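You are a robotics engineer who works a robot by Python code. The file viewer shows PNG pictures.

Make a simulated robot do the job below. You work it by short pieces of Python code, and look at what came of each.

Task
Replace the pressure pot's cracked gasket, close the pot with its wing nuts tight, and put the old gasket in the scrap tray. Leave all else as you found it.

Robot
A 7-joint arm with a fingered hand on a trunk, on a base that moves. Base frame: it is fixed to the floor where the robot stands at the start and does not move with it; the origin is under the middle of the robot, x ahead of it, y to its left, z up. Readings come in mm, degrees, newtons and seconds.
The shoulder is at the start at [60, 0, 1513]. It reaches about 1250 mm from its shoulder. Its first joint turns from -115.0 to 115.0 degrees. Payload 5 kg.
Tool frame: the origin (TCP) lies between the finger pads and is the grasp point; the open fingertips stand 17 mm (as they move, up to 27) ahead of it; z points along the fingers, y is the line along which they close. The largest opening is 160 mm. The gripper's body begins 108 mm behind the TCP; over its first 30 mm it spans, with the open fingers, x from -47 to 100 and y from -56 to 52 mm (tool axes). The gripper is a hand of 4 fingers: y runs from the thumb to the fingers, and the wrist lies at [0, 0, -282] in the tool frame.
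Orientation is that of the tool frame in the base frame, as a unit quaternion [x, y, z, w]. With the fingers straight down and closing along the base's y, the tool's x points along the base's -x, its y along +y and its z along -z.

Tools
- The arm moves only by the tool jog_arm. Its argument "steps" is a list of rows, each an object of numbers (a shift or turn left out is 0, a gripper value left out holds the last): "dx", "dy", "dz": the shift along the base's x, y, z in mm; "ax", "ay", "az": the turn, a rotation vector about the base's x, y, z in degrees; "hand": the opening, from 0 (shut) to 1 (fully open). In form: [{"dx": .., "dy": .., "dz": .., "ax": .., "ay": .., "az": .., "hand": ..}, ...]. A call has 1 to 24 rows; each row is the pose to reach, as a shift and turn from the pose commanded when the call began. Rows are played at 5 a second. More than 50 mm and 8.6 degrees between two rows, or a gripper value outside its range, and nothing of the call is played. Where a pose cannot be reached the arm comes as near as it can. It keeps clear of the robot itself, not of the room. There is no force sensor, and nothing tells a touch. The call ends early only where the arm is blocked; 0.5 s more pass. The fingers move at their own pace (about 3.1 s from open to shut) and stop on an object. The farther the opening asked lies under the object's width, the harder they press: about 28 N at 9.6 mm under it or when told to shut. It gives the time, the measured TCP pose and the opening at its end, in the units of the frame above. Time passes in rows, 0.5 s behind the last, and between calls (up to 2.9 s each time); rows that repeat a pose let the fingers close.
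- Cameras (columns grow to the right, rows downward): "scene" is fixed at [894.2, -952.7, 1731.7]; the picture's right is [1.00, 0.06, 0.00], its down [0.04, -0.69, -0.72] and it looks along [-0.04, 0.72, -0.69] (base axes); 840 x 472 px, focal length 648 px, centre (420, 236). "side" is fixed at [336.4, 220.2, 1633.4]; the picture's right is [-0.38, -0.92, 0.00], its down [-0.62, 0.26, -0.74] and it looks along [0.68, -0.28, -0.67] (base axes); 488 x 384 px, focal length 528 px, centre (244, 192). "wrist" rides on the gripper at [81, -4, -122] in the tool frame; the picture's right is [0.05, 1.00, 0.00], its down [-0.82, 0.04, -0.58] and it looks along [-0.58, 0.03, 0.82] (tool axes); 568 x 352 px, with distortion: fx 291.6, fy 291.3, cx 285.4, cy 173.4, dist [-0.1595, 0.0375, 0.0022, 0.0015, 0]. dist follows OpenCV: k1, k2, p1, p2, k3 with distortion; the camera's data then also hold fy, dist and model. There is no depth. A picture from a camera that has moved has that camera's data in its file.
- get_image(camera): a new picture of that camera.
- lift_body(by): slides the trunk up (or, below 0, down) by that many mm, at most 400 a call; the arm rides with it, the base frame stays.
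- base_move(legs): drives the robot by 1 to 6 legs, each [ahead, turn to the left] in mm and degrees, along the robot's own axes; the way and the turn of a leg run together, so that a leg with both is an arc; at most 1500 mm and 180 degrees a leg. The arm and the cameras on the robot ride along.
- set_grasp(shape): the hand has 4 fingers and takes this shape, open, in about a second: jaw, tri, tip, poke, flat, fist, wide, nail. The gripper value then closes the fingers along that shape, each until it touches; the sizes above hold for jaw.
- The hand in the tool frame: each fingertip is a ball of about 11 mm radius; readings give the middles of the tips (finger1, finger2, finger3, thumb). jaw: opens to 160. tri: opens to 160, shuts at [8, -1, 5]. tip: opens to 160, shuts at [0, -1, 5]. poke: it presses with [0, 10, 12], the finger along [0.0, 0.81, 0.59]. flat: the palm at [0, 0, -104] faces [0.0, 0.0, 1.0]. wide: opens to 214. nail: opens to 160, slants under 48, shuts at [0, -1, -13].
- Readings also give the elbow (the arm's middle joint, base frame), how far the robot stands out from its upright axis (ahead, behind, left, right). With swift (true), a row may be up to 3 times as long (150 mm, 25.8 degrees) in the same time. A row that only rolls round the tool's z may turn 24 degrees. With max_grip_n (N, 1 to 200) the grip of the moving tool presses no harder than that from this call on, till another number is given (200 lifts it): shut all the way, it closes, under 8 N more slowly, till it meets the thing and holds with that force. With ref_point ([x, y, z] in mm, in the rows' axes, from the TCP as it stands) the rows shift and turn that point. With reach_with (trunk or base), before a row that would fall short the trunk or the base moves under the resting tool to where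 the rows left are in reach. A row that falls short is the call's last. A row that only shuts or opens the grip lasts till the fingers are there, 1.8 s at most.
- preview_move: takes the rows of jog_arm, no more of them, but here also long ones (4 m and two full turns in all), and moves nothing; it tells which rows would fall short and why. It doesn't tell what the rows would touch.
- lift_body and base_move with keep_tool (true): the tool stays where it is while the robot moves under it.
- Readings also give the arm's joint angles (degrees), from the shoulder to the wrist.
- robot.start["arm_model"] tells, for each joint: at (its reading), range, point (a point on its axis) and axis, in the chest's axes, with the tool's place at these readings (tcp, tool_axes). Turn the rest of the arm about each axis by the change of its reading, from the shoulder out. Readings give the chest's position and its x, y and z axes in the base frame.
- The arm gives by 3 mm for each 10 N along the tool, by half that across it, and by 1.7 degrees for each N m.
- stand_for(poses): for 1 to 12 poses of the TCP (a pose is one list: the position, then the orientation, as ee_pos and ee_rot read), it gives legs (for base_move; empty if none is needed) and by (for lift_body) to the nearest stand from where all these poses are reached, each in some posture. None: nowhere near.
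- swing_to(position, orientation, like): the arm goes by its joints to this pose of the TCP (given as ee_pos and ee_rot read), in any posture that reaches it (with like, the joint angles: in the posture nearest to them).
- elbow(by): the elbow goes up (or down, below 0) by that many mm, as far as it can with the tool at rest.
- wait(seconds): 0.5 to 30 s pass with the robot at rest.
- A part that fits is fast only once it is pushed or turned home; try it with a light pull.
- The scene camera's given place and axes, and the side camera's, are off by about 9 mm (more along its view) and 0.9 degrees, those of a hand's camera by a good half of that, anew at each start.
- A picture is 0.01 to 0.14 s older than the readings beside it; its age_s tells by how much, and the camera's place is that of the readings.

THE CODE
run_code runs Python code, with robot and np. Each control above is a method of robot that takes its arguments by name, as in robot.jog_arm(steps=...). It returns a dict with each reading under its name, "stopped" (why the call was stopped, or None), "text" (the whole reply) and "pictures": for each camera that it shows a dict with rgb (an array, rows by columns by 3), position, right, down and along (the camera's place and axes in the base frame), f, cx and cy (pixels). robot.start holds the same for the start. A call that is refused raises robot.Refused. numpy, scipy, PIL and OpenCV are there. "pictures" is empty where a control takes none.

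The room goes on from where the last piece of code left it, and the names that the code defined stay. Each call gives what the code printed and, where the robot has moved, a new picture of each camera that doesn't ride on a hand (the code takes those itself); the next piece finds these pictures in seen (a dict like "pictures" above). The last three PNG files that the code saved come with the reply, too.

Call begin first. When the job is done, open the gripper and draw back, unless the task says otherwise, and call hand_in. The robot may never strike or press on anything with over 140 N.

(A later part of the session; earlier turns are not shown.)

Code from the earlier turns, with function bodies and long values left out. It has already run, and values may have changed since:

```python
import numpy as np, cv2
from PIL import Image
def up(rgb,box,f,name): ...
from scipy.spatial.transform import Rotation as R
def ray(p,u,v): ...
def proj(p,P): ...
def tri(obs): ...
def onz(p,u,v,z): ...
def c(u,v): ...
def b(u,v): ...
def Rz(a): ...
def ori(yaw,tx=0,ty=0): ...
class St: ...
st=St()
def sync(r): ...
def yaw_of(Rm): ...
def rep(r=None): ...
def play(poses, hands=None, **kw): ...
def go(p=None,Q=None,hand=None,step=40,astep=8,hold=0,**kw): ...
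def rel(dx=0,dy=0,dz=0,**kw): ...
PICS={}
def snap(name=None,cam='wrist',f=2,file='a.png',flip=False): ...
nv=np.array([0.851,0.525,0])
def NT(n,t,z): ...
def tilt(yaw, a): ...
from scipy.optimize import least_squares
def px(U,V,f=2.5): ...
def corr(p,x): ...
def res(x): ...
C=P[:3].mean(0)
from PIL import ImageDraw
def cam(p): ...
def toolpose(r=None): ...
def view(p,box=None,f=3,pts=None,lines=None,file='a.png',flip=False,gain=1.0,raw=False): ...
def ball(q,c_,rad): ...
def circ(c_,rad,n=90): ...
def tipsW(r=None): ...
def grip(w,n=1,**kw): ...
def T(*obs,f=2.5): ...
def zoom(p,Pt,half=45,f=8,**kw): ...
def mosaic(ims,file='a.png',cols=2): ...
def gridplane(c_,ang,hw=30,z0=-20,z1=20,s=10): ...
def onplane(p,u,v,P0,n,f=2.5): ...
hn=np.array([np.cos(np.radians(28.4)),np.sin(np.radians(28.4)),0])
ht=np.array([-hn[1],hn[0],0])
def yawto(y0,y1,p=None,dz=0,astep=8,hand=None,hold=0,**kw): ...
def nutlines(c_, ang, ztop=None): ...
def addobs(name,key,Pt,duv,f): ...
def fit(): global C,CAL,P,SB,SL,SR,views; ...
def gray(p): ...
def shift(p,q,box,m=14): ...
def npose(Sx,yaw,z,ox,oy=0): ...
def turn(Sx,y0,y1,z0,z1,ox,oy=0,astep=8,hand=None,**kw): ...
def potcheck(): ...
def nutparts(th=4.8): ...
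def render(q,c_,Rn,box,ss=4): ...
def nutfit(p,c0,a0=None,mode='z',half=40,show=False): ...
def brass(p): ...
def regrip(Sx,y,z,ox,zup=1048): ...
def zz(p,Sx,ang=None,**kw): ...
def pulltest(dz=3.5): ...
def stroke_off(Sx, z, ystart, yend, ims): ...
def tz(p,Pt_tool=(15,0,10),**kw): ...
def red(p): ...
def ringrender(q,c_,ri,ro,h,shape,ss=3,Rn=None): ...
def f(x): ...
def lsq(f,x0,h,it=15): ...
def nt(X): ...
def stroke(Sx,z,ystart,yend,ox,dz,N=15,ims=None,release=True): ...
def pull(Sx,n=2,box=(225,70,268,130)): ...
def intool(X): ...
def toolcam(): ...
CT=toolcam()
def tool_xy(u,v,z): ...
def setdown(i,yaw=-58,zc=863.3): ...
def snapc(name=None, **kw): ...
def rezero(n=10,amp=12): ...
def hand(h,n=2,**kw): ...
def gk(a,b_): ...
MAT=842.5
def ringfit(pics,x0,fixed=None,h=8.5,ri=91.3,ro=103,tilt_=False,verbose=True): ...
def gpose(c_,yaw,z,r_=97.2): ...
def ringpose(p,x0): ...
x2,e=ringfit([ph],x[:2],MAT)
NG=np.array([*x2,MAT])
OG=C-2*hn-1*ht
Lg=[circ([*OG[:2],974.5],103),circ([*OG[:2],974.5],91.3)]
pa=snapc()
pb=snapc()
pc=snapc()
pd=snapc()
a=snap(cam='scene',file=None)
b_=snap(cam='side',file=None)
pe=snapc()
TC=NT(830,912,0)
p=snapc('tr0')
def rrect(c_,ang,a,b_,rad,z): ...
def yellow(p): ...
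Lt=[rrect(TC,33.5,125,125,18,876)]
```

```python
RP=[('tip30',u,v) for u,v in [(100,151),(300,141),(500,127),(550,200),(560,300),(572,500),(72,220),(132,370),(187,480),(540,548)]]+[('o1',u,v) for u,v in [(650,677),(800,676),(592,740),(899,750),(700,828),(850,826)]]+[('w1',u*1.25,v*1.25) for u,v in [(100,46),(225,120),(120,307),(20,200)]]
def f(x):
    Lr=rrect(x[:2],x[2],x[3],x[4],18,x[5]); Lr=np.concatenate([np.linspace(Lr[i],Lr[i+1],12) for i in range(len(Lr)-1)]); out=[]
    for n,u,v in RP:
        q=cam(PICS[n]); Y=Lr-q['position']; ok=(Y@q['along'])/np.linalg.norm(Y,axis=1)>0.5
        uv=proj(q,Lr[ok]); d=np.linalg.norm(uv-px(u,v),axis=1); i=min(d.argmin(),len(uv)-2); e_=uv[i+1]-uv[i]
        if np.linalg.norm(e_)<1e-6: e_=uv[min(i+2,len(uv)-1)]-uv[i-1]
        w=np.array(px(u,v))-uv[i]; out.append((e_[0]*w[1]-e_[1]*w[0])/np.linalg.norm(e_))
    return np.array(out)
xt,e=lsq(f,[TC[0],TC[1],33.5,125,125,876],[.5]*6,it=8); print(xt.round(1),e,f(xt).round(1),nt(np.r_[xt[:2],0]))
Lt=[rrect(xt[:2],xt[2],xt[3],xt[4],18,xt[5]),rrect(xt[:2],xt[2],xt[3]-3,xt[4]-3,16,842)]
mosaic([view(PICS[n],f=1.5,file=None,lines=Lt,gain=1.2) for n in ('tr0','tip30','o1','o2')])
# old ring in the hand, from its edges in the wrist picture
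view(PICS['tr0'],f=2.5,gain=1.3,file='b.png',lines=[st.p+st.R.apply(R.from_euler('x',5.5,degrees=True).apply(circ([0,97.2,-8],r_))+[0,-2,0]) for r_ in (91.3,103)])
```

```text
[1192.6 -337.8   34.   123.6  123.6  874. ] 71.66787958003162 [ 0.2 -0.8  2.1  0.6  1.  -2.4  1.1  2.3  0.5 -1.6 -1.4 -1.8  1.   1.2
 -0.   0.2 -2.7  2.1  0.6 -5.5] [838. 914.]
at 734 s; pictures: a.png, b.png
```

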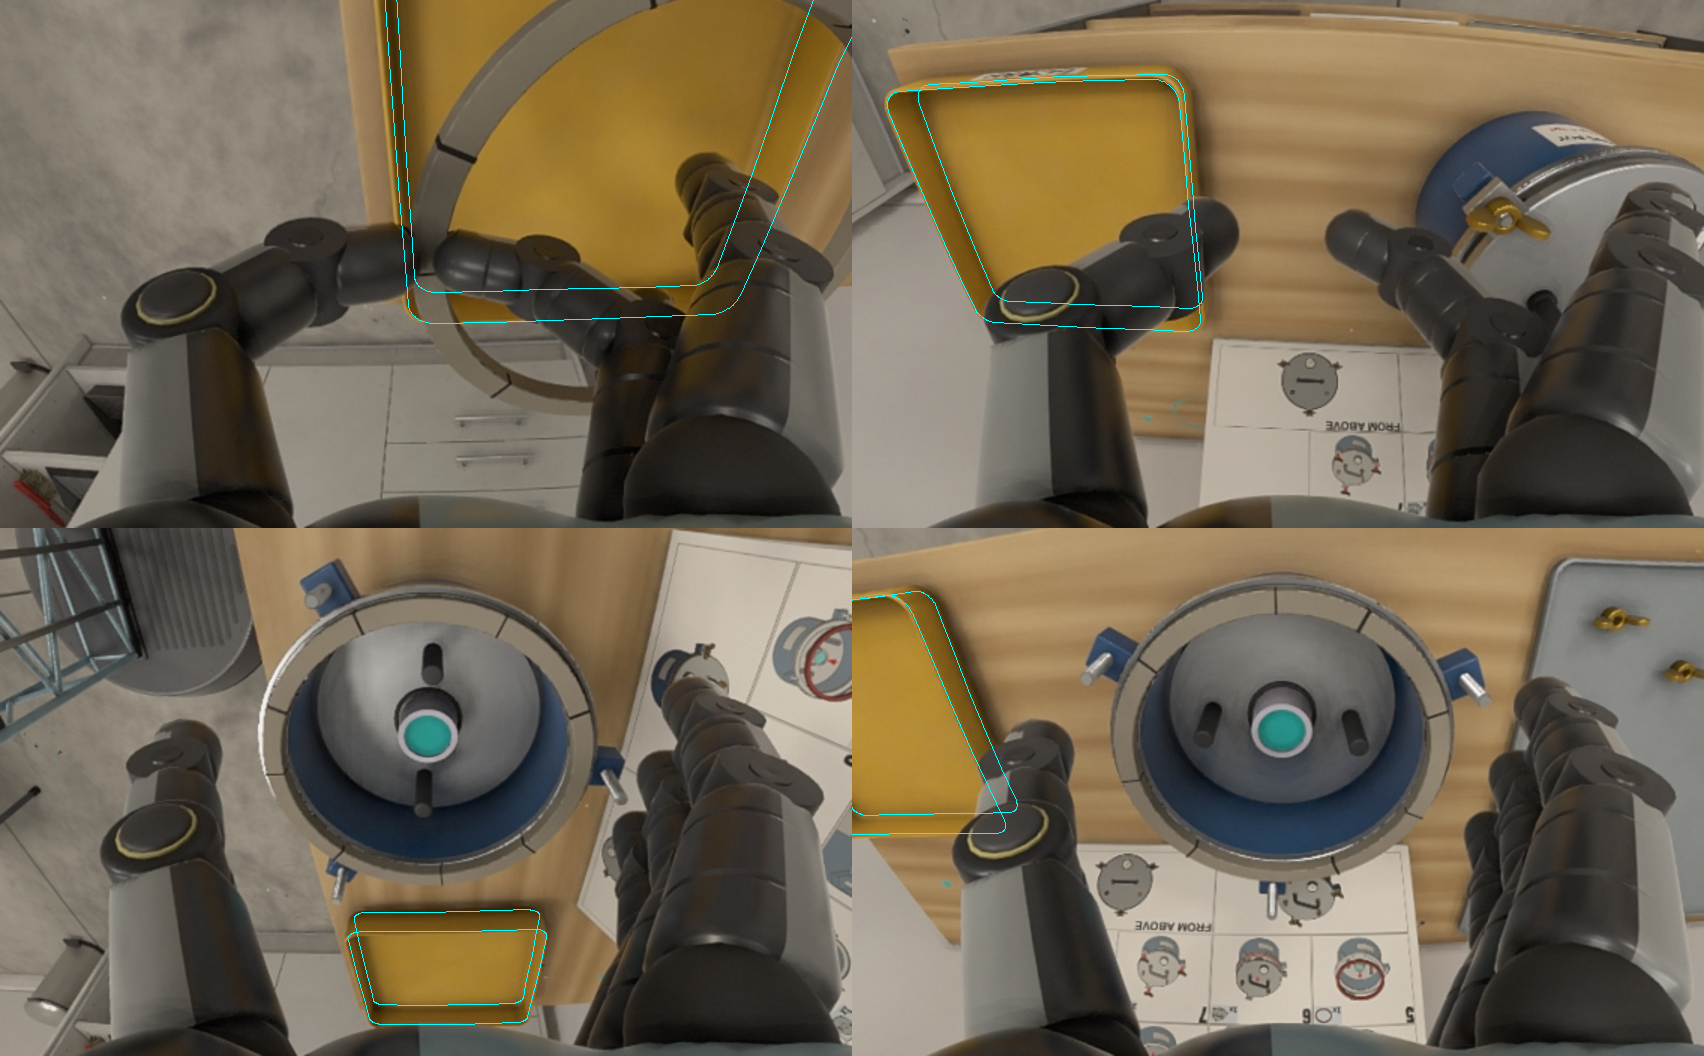

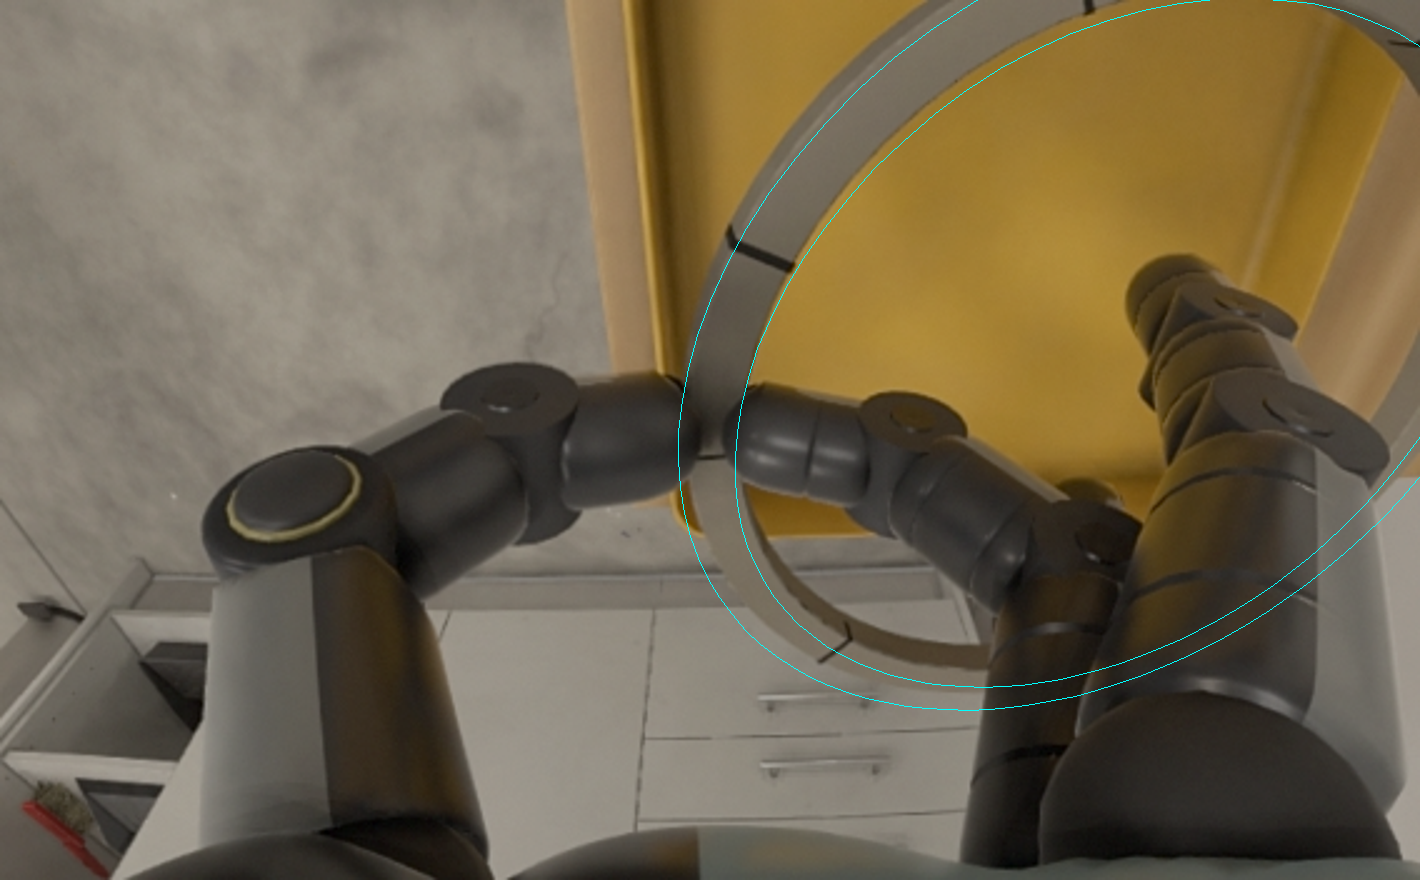

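```python
pts=[((731,232),103),((820,662),103),((950,690),103),((690,380),103),((850,80),103),((793,268),91.3),((850,640),91.3),((1090,12),91.3),((738,385),91.3),((900,115),91.3),((950,668),91.3)]
def f(x):
    Rn=R.from_rotvec([x[3],x[4],0],degrees=True); n_=Rn.apply([0,0,1]); out=[]
    for (u,v),r_ in pts:
        o,d=ray(CT,*px(u,v)); X=o+d*((x[:3]-o)@n_)/(d@n_); out.append(np.linalg.norm(X-x[:3])-r_)
    g=x[:3]+Rn.apply([0,-97,0]); return np.r_[out,(g[2]+8)/1.5,x[4]/2]
so=least_squares(f,[5,96,2,6,0]); print(so.x.round(1),so.fun.round(1)); RC=so.x[:3]
TC=np.array([1191.5,-338.5,0]); dg=np.array([np.cos(np.radians(-11)),np.sin(np.radians(-11)),0])
Qt=ori(-101,tx=-3); tgt=TC+14*dg
def ringat(z,Q,c_,RC): 
    p=np.array([c_[0],c_[1],0])-Q.apply(RC); p[2]=z; return p,Q
go(*ringat(950,Qt,tgt,RC),step=12,astep=4); go(*ringat(895,Qt,tgt,RC),step=10,hold=2); rep(); st.yaw=-101
p=snapc('tr1'); view(p,f=2.5,gain=1.3,lines=Lt)
a=snap(cam='scene',file=None); b_=snap(cam='side',file=None)
mosaic([view(a,(500,250,750,472),3.5,file=None),view(b_,(245,55,411,203),875/166,file=None)],'b.png')
```

```text
[ 5.5 94.3  2.9  6.   1.3] [ 0.6 -0.2 -0.4 -1.2 -0.2 -0.8 -0.1 -1.   1.1  1.4  0.5  0.5  0.6]
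t 738.9 pos [1113.1, -328.7, 894.8] err [ 1.5 -0.1 -0.2] yaw -100.5 rerr [-0.1 -0.1  0.4] w 2.5 J [31.3, 56.3, -9.3, 102.3, 22.2, 20.1, -14.5]
at 739 s; pictures: scene, side, a.png, b.png
```

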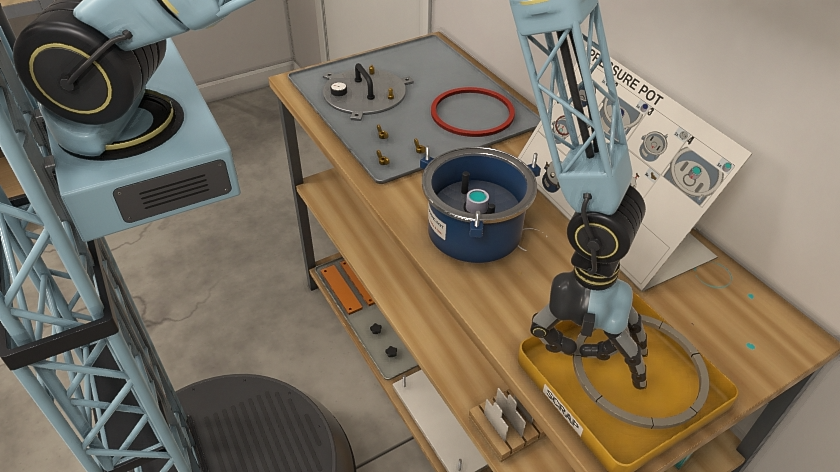

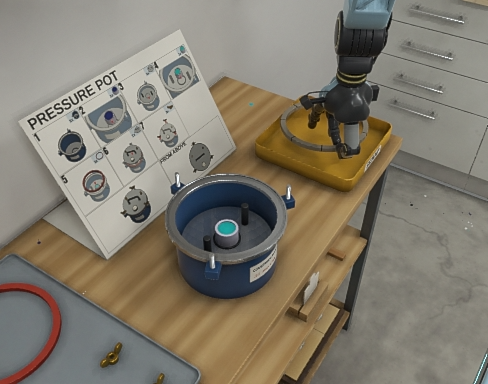

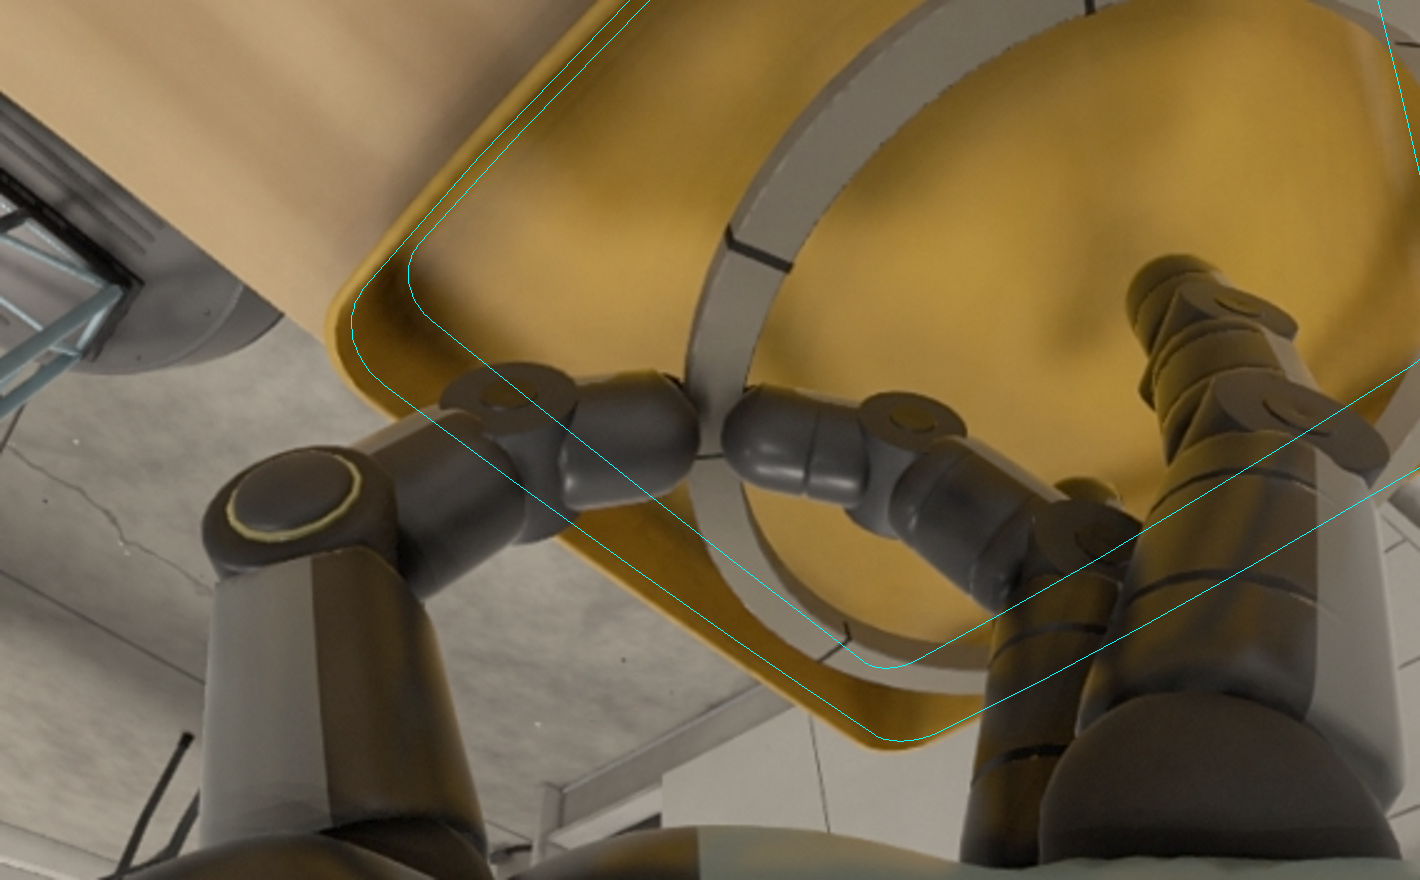

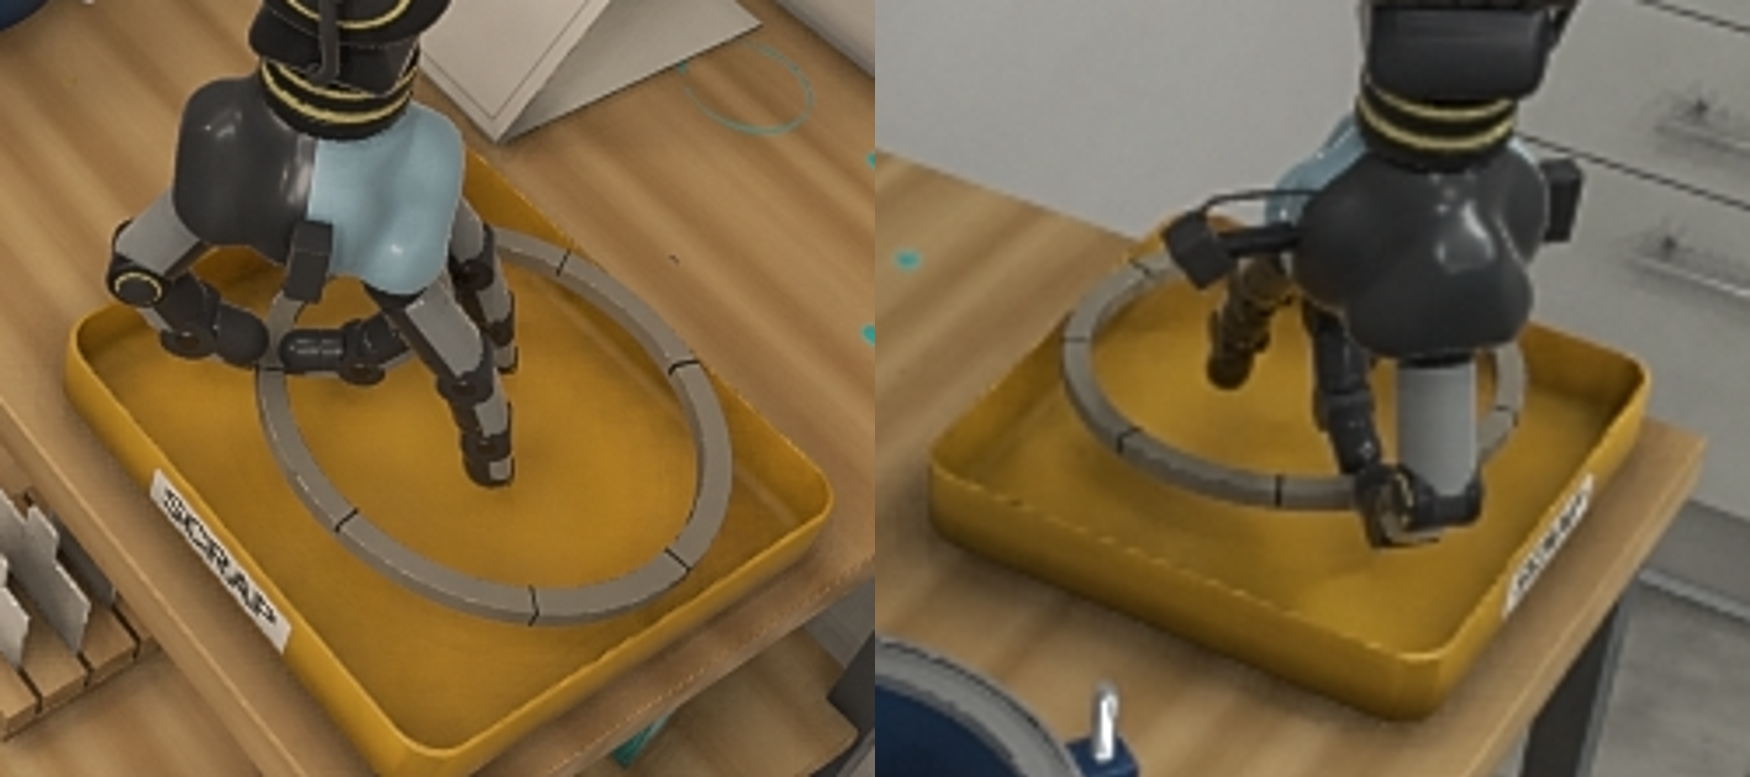

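```python
tgt=tgt-4*nv
go(*ringat(875,Qt,tgt,RC),step=6,hold=1); rep()
for z in (865,859,856,854):
    go(*ringat(z,Qt,tgt,RC),step=4,hold=2); e=np.array(st.r['ee_pos'])-st.p; print(z,e.round(1),(toolpose()[1]*st.R.inv()).as_rotvec(degrees=True).round(1))
    if e[2]>1.8: break
p=snapc('tr2'); view(p,f=2,gain=1.3); print(shift(PICS['tr1'],p,(285,85,325,115)),shift(PICS['tr1'],p,(320,240,350,268)))
a=snap(cam='scene',file=None); b_=snap(cam='side',file=None)
mosaic([view(a,(500,250,750,472),3.5,file=None),view(b_,(245,55,411,203),875/166,file=None)],'b.png')
```

```text
t 740.0 pos [1109.8, -332.0, 875.0] err [ 1.6 -1.3  0. ] yaw -101.0 rerr [ 0.1  0.1 -0. ] w 2.5 J [32.0, 58.2, -8.6, 101.9, 22.5, 18.7, -14.7]  
865 [ 0.1  0.9 -1.7] [ 0.1  0.1 -0. ]
859 [-1.  -0.5 -1. ] [ 0.1  0.1 -0. ]
856 [0.5 0.9 0.7] [ 0.1  0.1 -0. ]
854 [ 0.5  0.9 -0.3] [ 0.  -0.  -0.1]
[-0.11 -0.01  0.7 ] [ 0.36 -0.22  0.76]
at 744 s; pictures: scene, side, a.png, b.png
```

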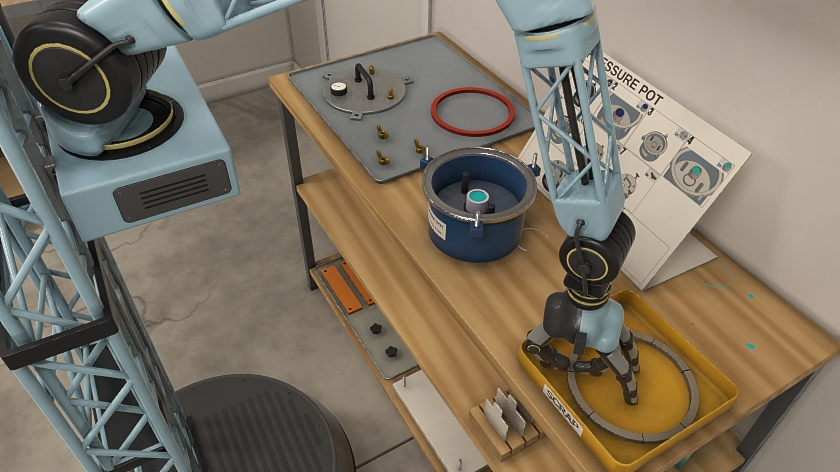

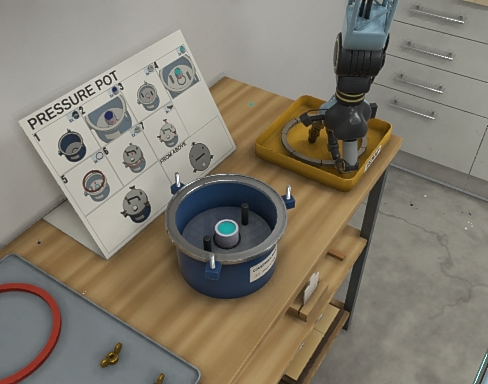

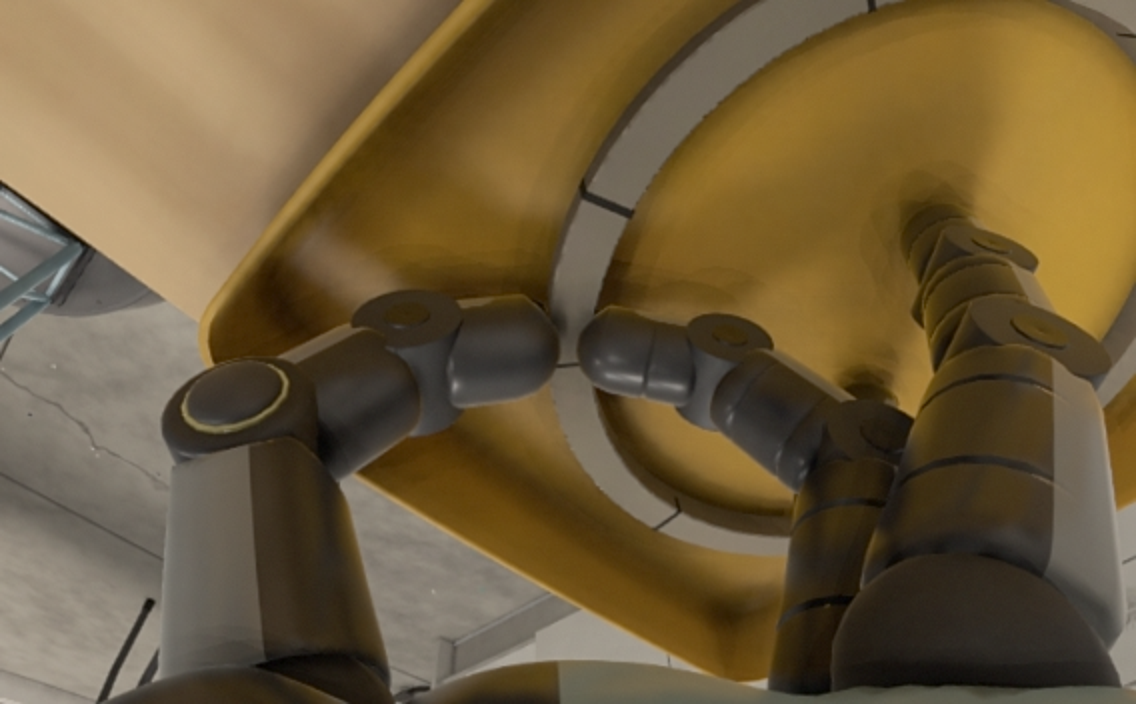

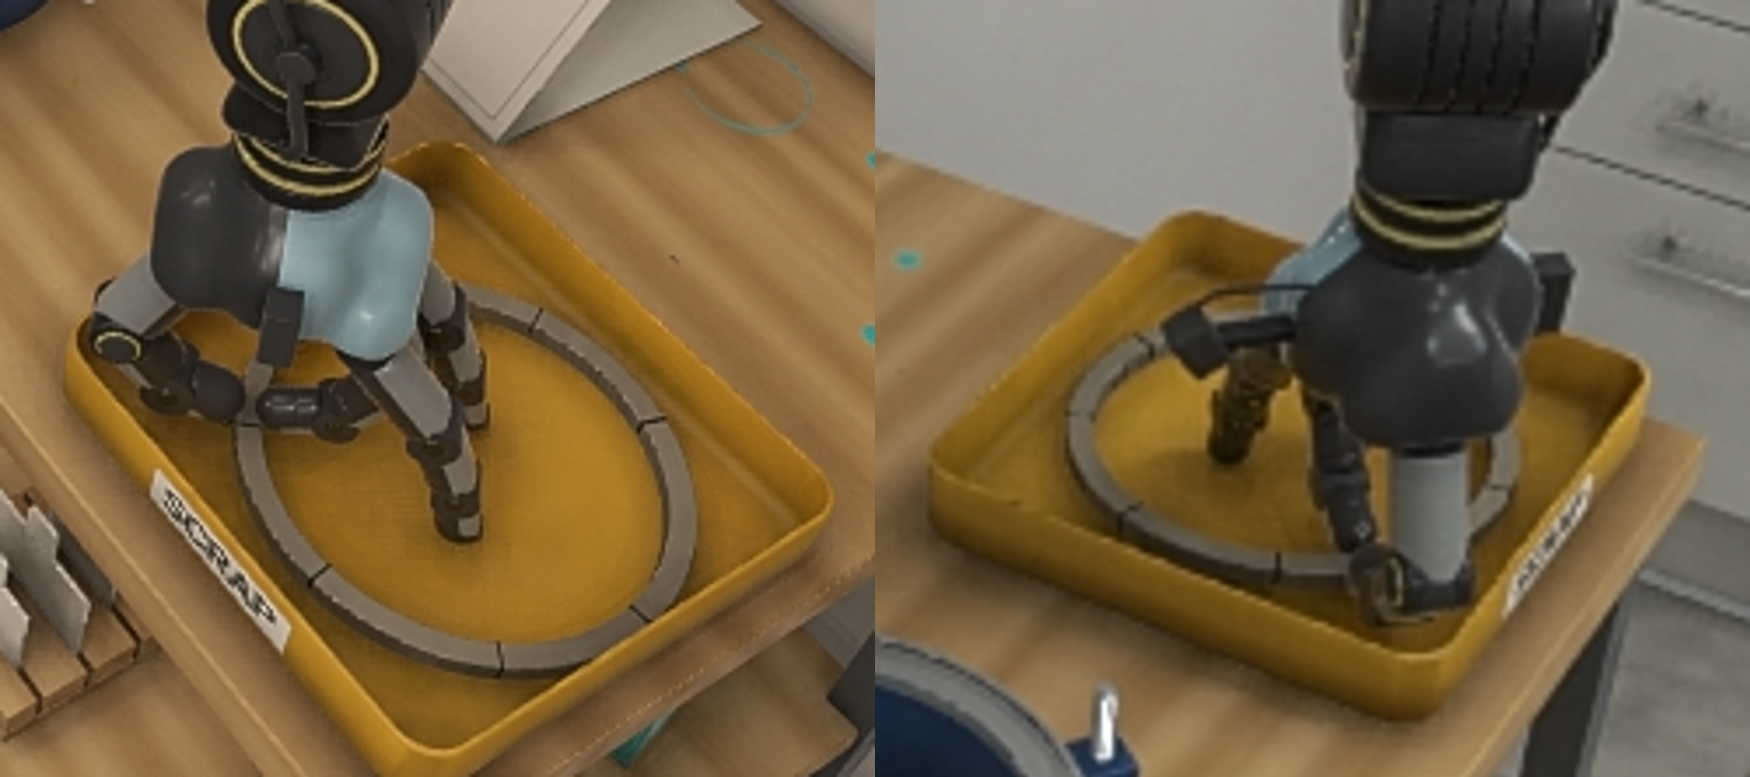

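```python
grip(19,3); rel(dz=12,step=4,hold=1); p=snapc(); i1=view(p,f=1.5,gain=1.3,file=None)
rel(dz=70,step=12); go([st.p[0],st.p[1],1060],ori(-61.6)); grip(160,2)
go([C[0]-30,C[1]+55,1045],ori(-61.6),hold=2); p=snapc('s1'); view(p,f=2.5,gain=1.3,file='a.png')
go([C[0]+30,C[1]-55,1060],ori(28.4)); go([C[0]+30,C[1]-55,1045],ori(118.4),hold=2); st.yaw=118.4; rep(); p=snapc('s2'); view(p,f=2.5,gain=1.3,file='b.png')
Pf=np.array([*(C+ht*97)[:2],965]); Pn=np.array([*(C-ht*97)[:2],965])
mosaic([zoom(p,Pf,half=40,f=9,file=None,gain=1.3),zoom(p,Pn,half=40,f=9,file=None,gain=1.3)],'c.png')
```

```text
t 761.5 pos [980.9, -54.9, 1043.8] err [ 0.3 -1.  -1.2] yaw 118.7 rerr [-0.1 -0.1  0.3] w 160.1 J [40.4, 41.7, 35.7, 118.9, -44.8, 33.5, -149.3]
at 762 s; pictures: scene, side, a.png, b.png, c.png
```

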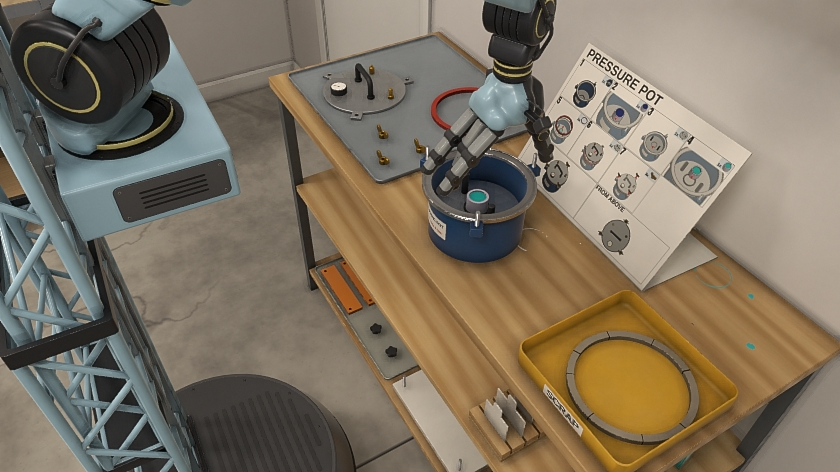

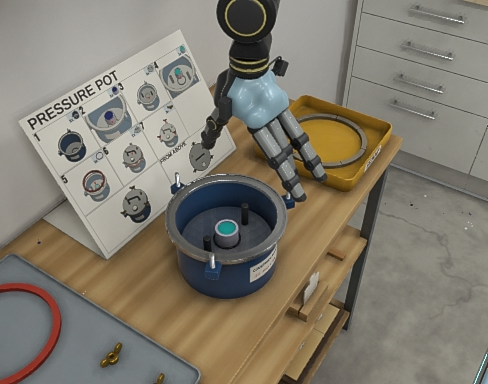

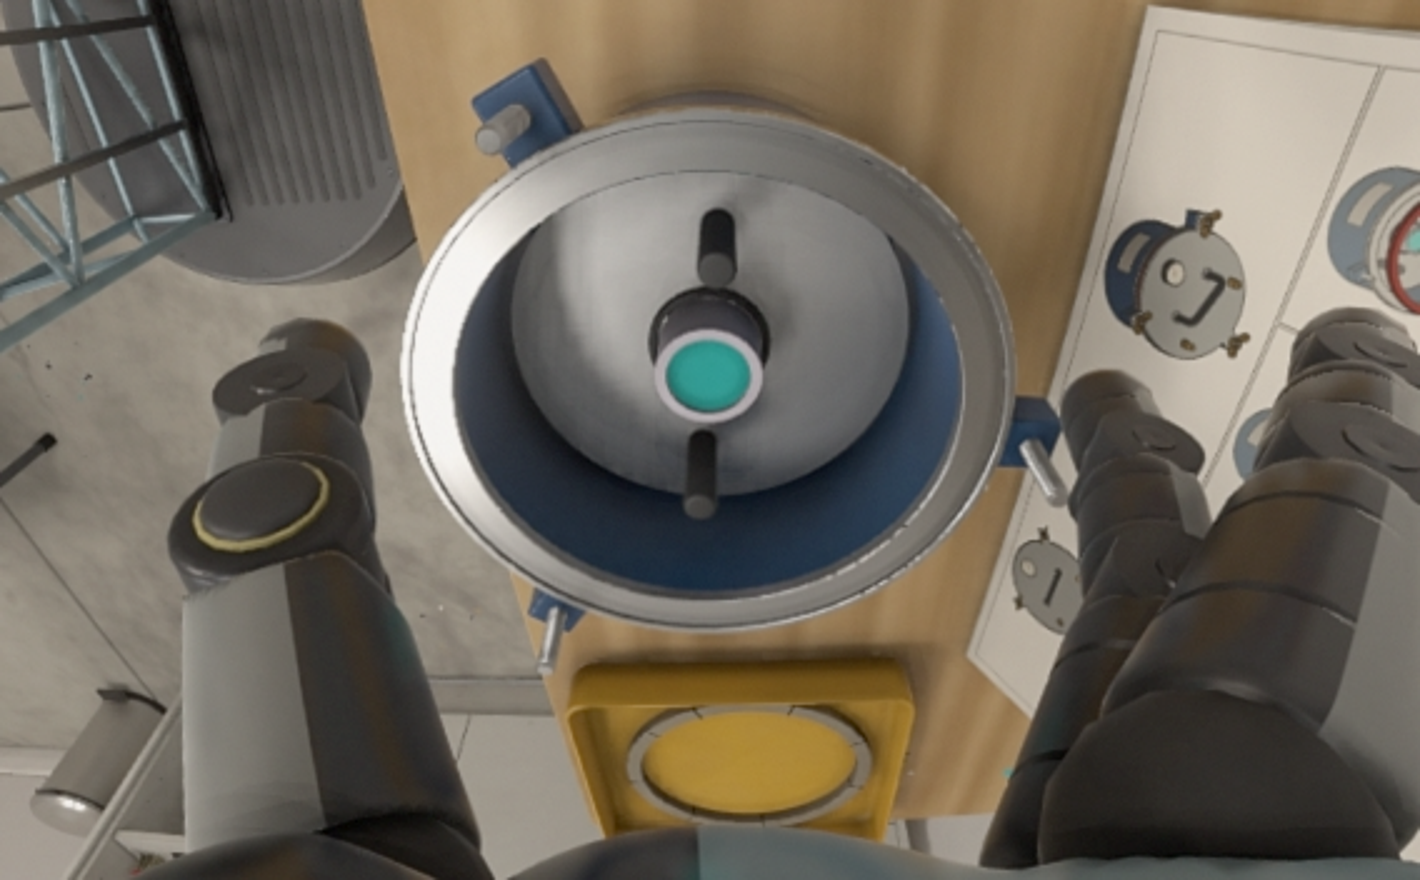

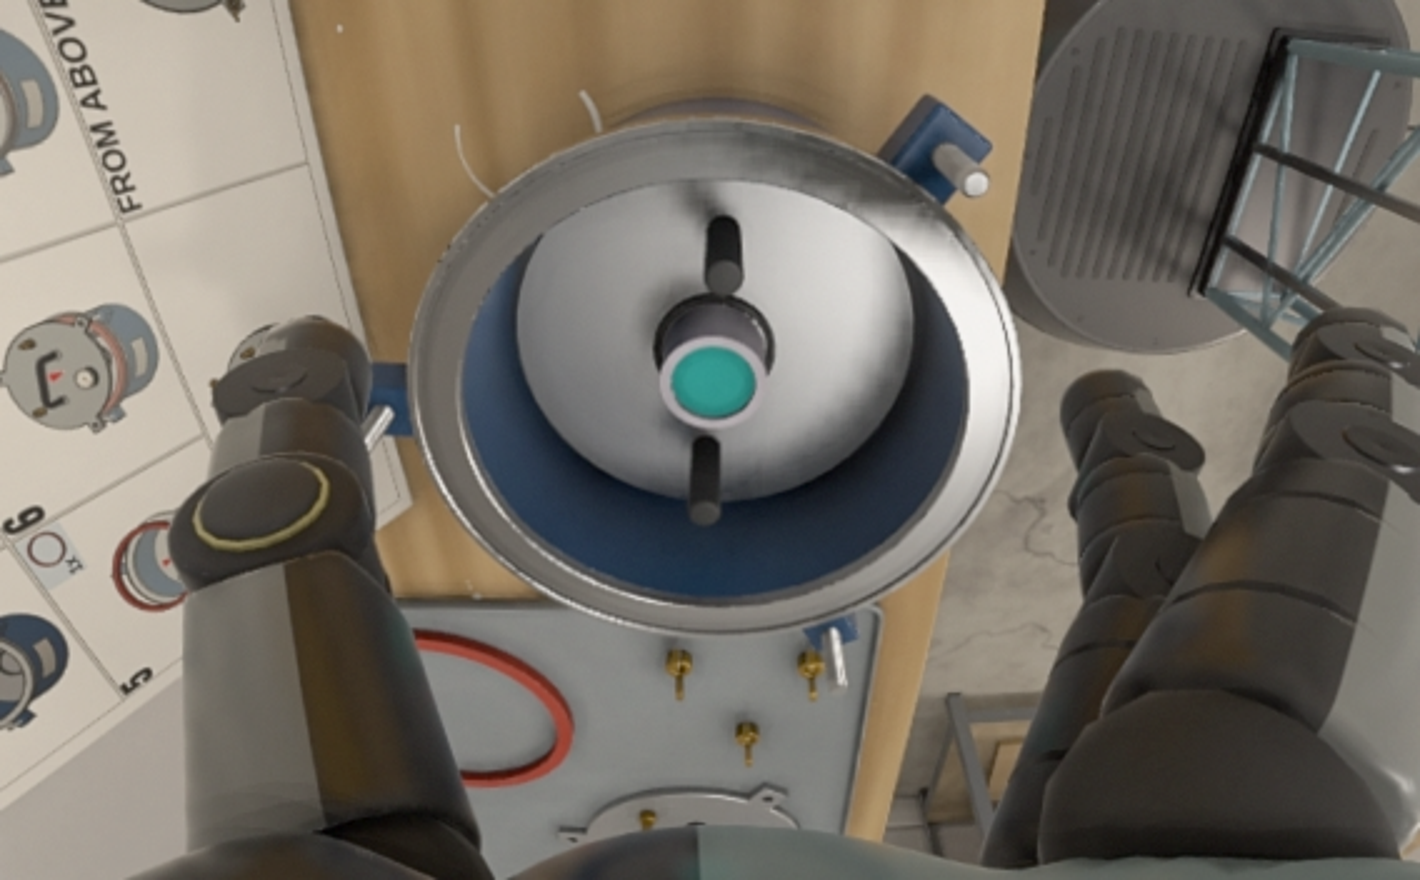

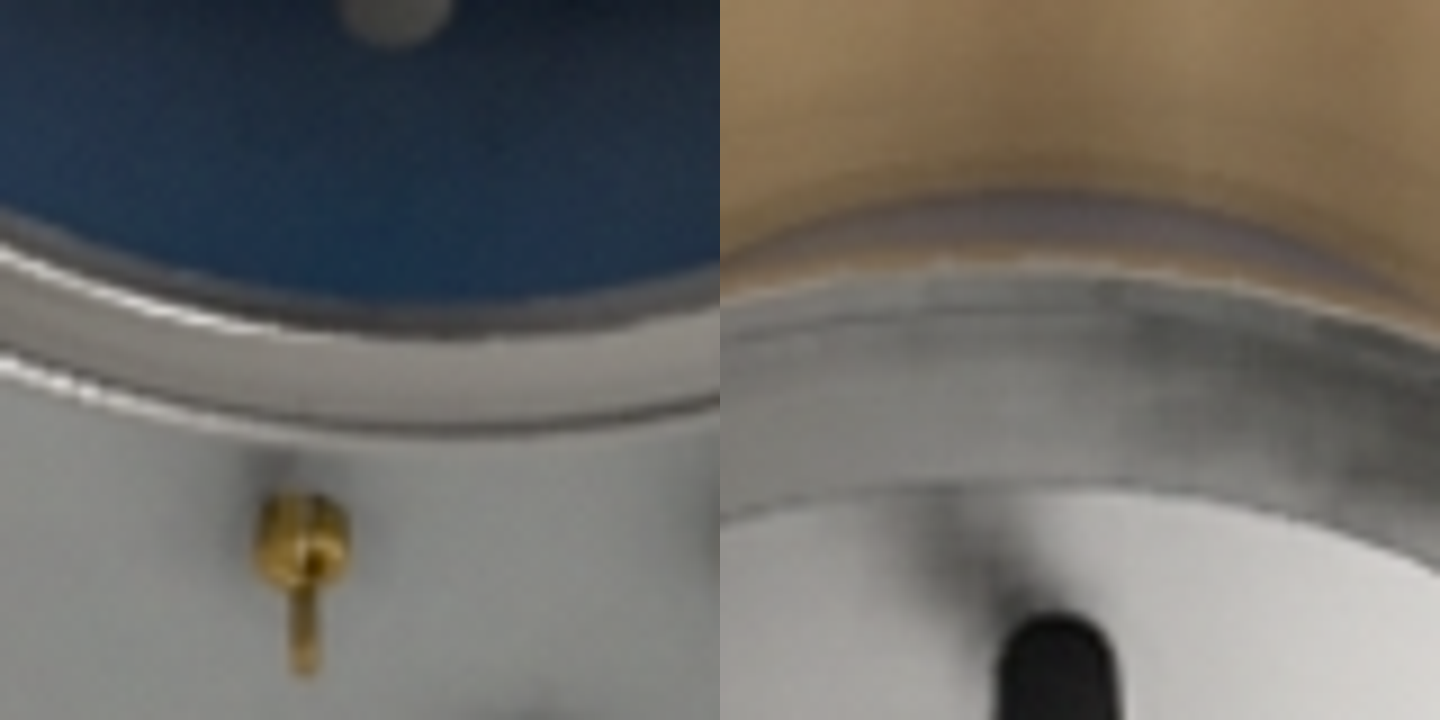

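```python
from scipy.ndimage import map_coordinates
def unwrap(p,c_,z,r0=80,r1=115,dr=0.25,na=360):
    q=cam(p); rs=np.arange(r0,r1,dr); th=np.radians(np.arange(na)*360/na)
    X=np.stack([c_[0]+rs[:,None]*np.cos(th),c_[1]+rs[:,None]*np.sin(th),np.full((len(rs),na),z)],-1).reshape(-1,3)
    uv=proj(q,X); return np.stack([map_coordinates(p['rgb'][...,k].astype(float),[uv[:,1],uv[:,0]],order=3,cval=0).reshape(len(rs),na) for k in range(3)],-1).clip(0,255)
def showunwrap(items,file='a.png',marks=(90,105,108)):
    ims=[]
    for p,c_,z in items:
        a=unwrap(p,c_,z); im=Image.fromarray((255*(a/255)**(1/1.3)).astype(np.uint8)).resize((1440,280),Image.BICUBIC); d=ImageDraw.Draw(im)
        for r_ in marks:
            for x_ in range(0,1440,60): d.line([x_,(r_-80)*8,x_+14,(r_-80)*8],fill=(0,255,0))
        ims.append(im)
    mosaic(ims,file,cols=1)
PC=np.array([951.0,1.4,0])
showunwrap([(PICS['s1'],PC,965),(PICS['s2'],PC,965),(PICS['o1'],PC,973.3),(PICS['o3'],PC,973.3)])
print('studs',T(('s1',487,140),('s2',839,681)),T(('s1',545,667),('s2',977,183)),'cup',T(('s1',708,376),('s2',713,381)))
```

```text
studs (array([849.1,  64.4, 991.8]), [0.4, 0.4]) (array([ 945.5, -115.8,  993.6]), [1.3, 1.3]) cup (array([949.6,   2.8, 928.8]), [0.4, 0.4])
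at 762 s; pictures: a.png
```

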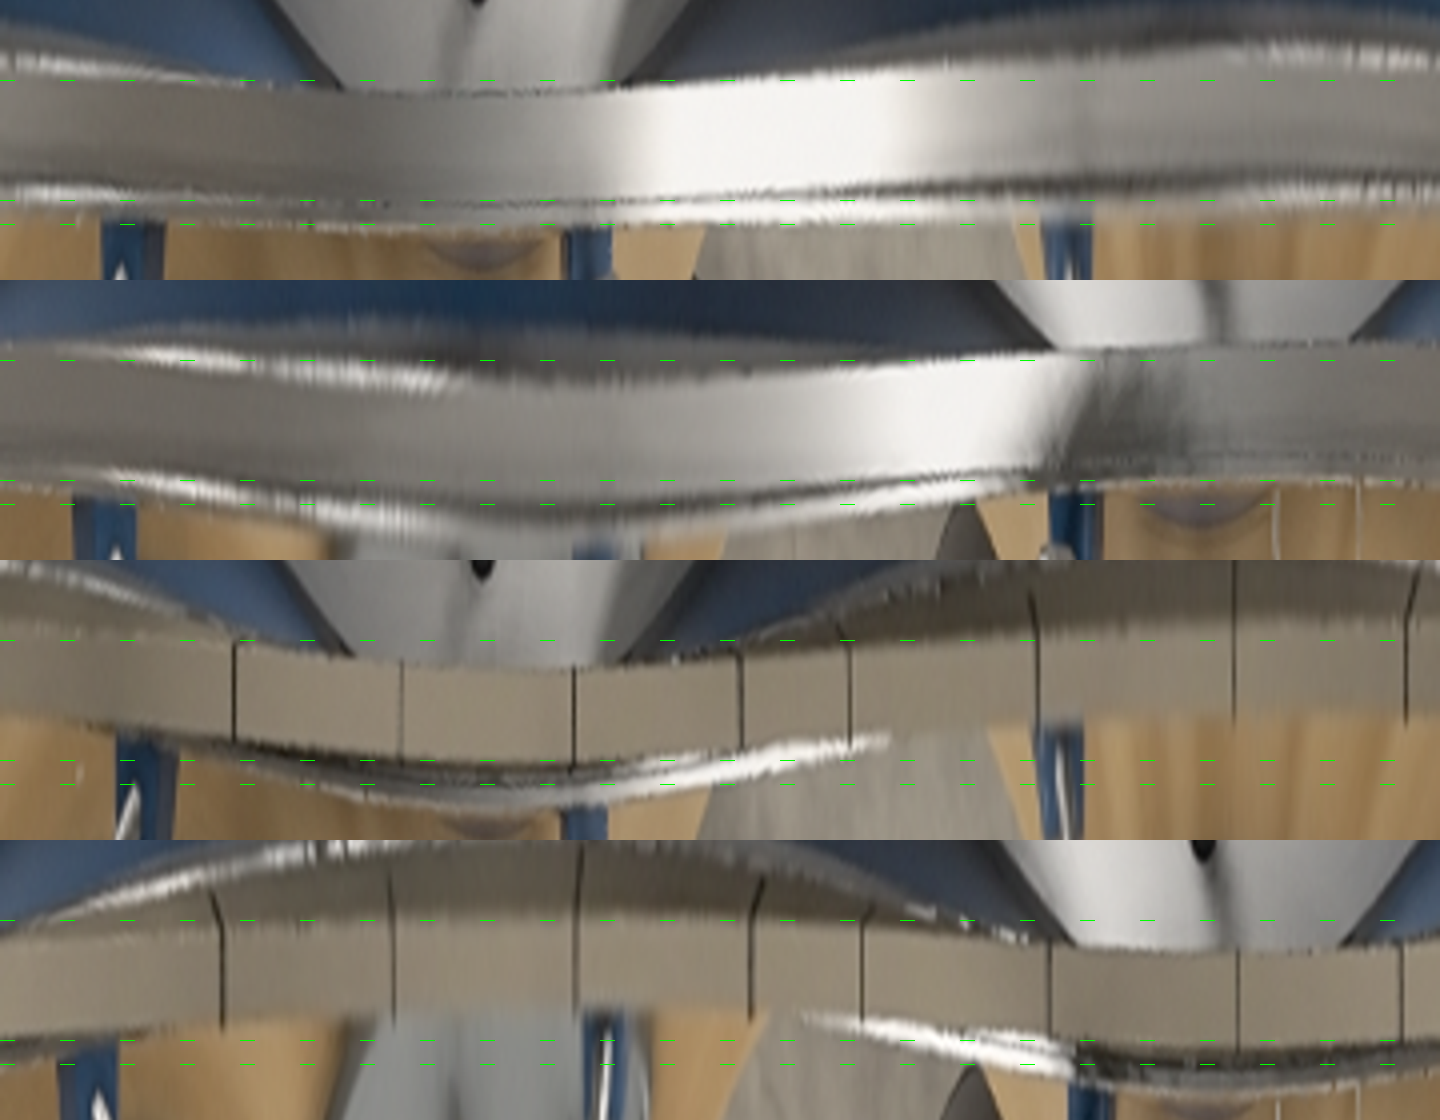

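```python
go([C[0]-60,C[1]+30,1080],ori(28.4)); go(NT(850,250,1060),ori(-61.6)); st.yaw=-61.6; grip(26,2)
st.r=robot.elbow(by=200)
go(*gpose(NG,-61.6,950)); go(*gpose(NG,-61.6,865),step=15,hold=3); rep(); p=snapc()
x2,e=ringfit([p],NG[:2],MAT); print(x2,e); NG=np.array([*x2,MAT])
go(*gpose(NG,-61.6,848),step=5); go(*gpose(NG,-61.6,843.5),step=2,hold=2); prev=snapc(); rep()
go(*gpose(NG,-61.6,842),hold=2); p=snapc(); print(shift(prev,p,(0,115,60,205),m=6),shift(prev,p,(318,158,365,200),m=5)); rep()
view(p,f=2,gain=1.4)
```

```text
t 774.3 pos [858.2, 374.0, 864.6] err [ 0.9 -0.3 -0.4] yaw -61.6 rerr [-0.   0.2  0. ] w 26.3 J [-29.2, 64.8, -6.0, 84.1, 10.4, 31.7, 21.2]  
[939.73867935 420.79847624] 32.29036554591134
t 776.6 pos [854.0, 374.5, 842.4] err [-0.2 -0.1 -1.1] yaw -61.6 rerr [-0.   0.2  0. ] w 26.3 J [-29.2, 66.8, -5.8, 83.3, 10.5, 30.5, 21.2]  
[0.   1.   0.99] [-0.05  0.24  1.  ]
t 777.7 pos [853.9, 374.7, 842.0] err [-0.3  0.1  0. ] yaw -61.6 rerr [-0.   0.2  0. ] w 26.4 J [-29.2, 66.8, -5.8, 83.2, 10.5, 30.5, 21.2]
at 778 s; pictures: scene, side, a.png
```

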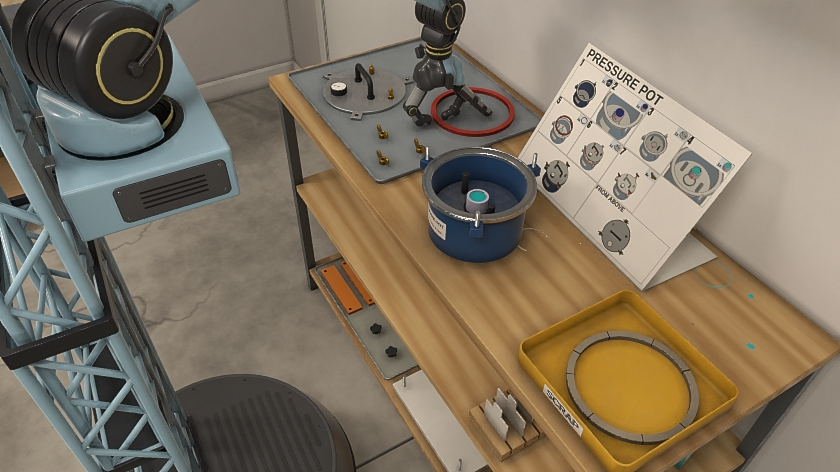

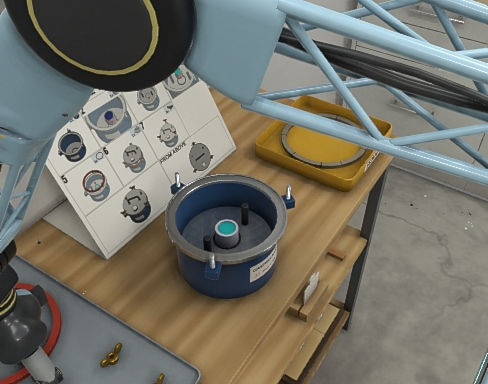

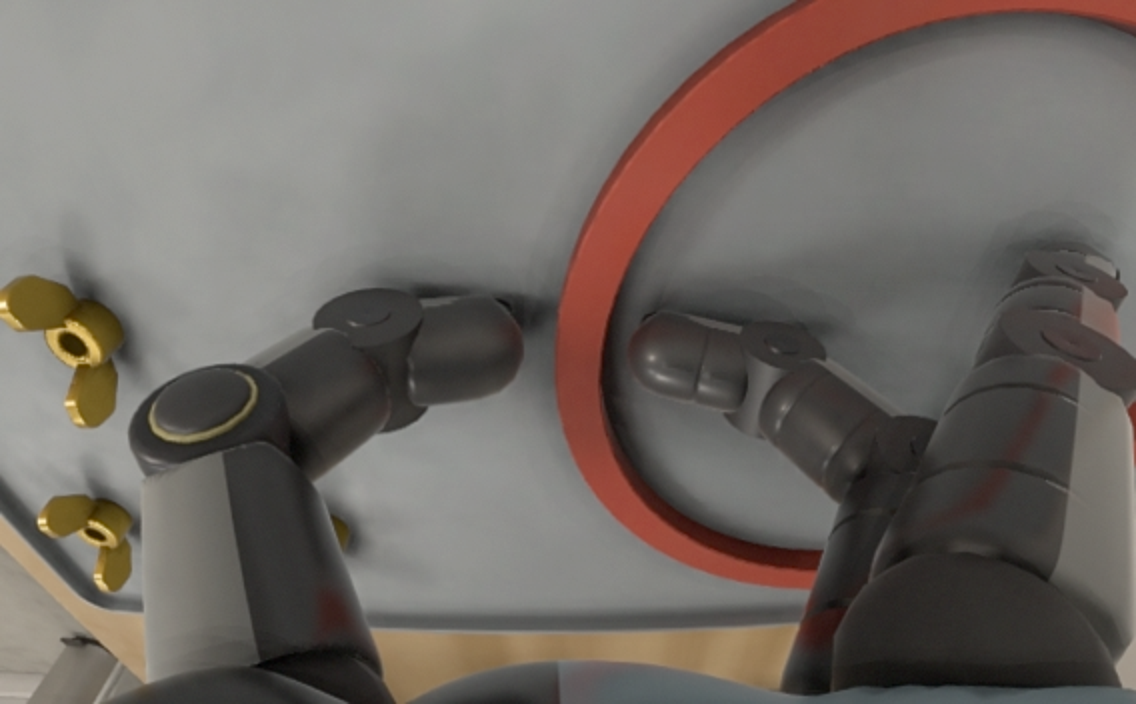

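```python
rel(*st.R.apply([0,2,0]),hold=1)
grip(0,4,max_grip_n=5); print(st.r['gripper_width'])
grip(0,2,max_grip_n=22); print(st.r['gripper_width'],st.r['fingertips'])
rel(dz=40,step=8,hold=2); pa=snapc(); x=ringpose(pa,[*NG[:2],872,-2.3,4.7])
st.r=robot.wait(seconds=3); pb=snapc('nh0'); x=ringpose(pb,x); print(st.r['gripper_width'],st.r['fingertips'])
def ringlines(x,top=True):
    Rn=R.from_rotvec([x[3],x[4],0],degrees=True); return [x[:3]+Rn.apply(circ([0,0,z],r_)) for r_,z in ((103,8.5),(91.3,8.5),(103,0),(91.3,0))]
view(pb,f=2.5,gain=1.4,lines=ringlines(x))
```

```text
8.8
4.3 [[29.3, 113.7, -4.7], [-0.6, 10.9, -12.0], [-30.6, 113.3, -5.3], [0.2, -15.4, -15.1]]
  ring [939.4 420.1 870.8  -3.    4.1] in tool [-0.4 94.6 11.2] tilt tool xy [ 5.  -0.7] bottom at grip rel TCP -2.6 e 52
  ring [939.4 420.1 870.8  -3.    4.1] in tool [-0.4 94.6 11.2] tilt tool xy [ 5.  -0.7] bottom at grip rel TCP -2.6 e 51
3.5 [[29.7, 104.2, 1.0], [0.0, 10.9, -12.1], [-30.3, 94.2, 4.4], [0.2, -15.4, -15.1]]
at 786 s; pictures: scene, side, a.png
```

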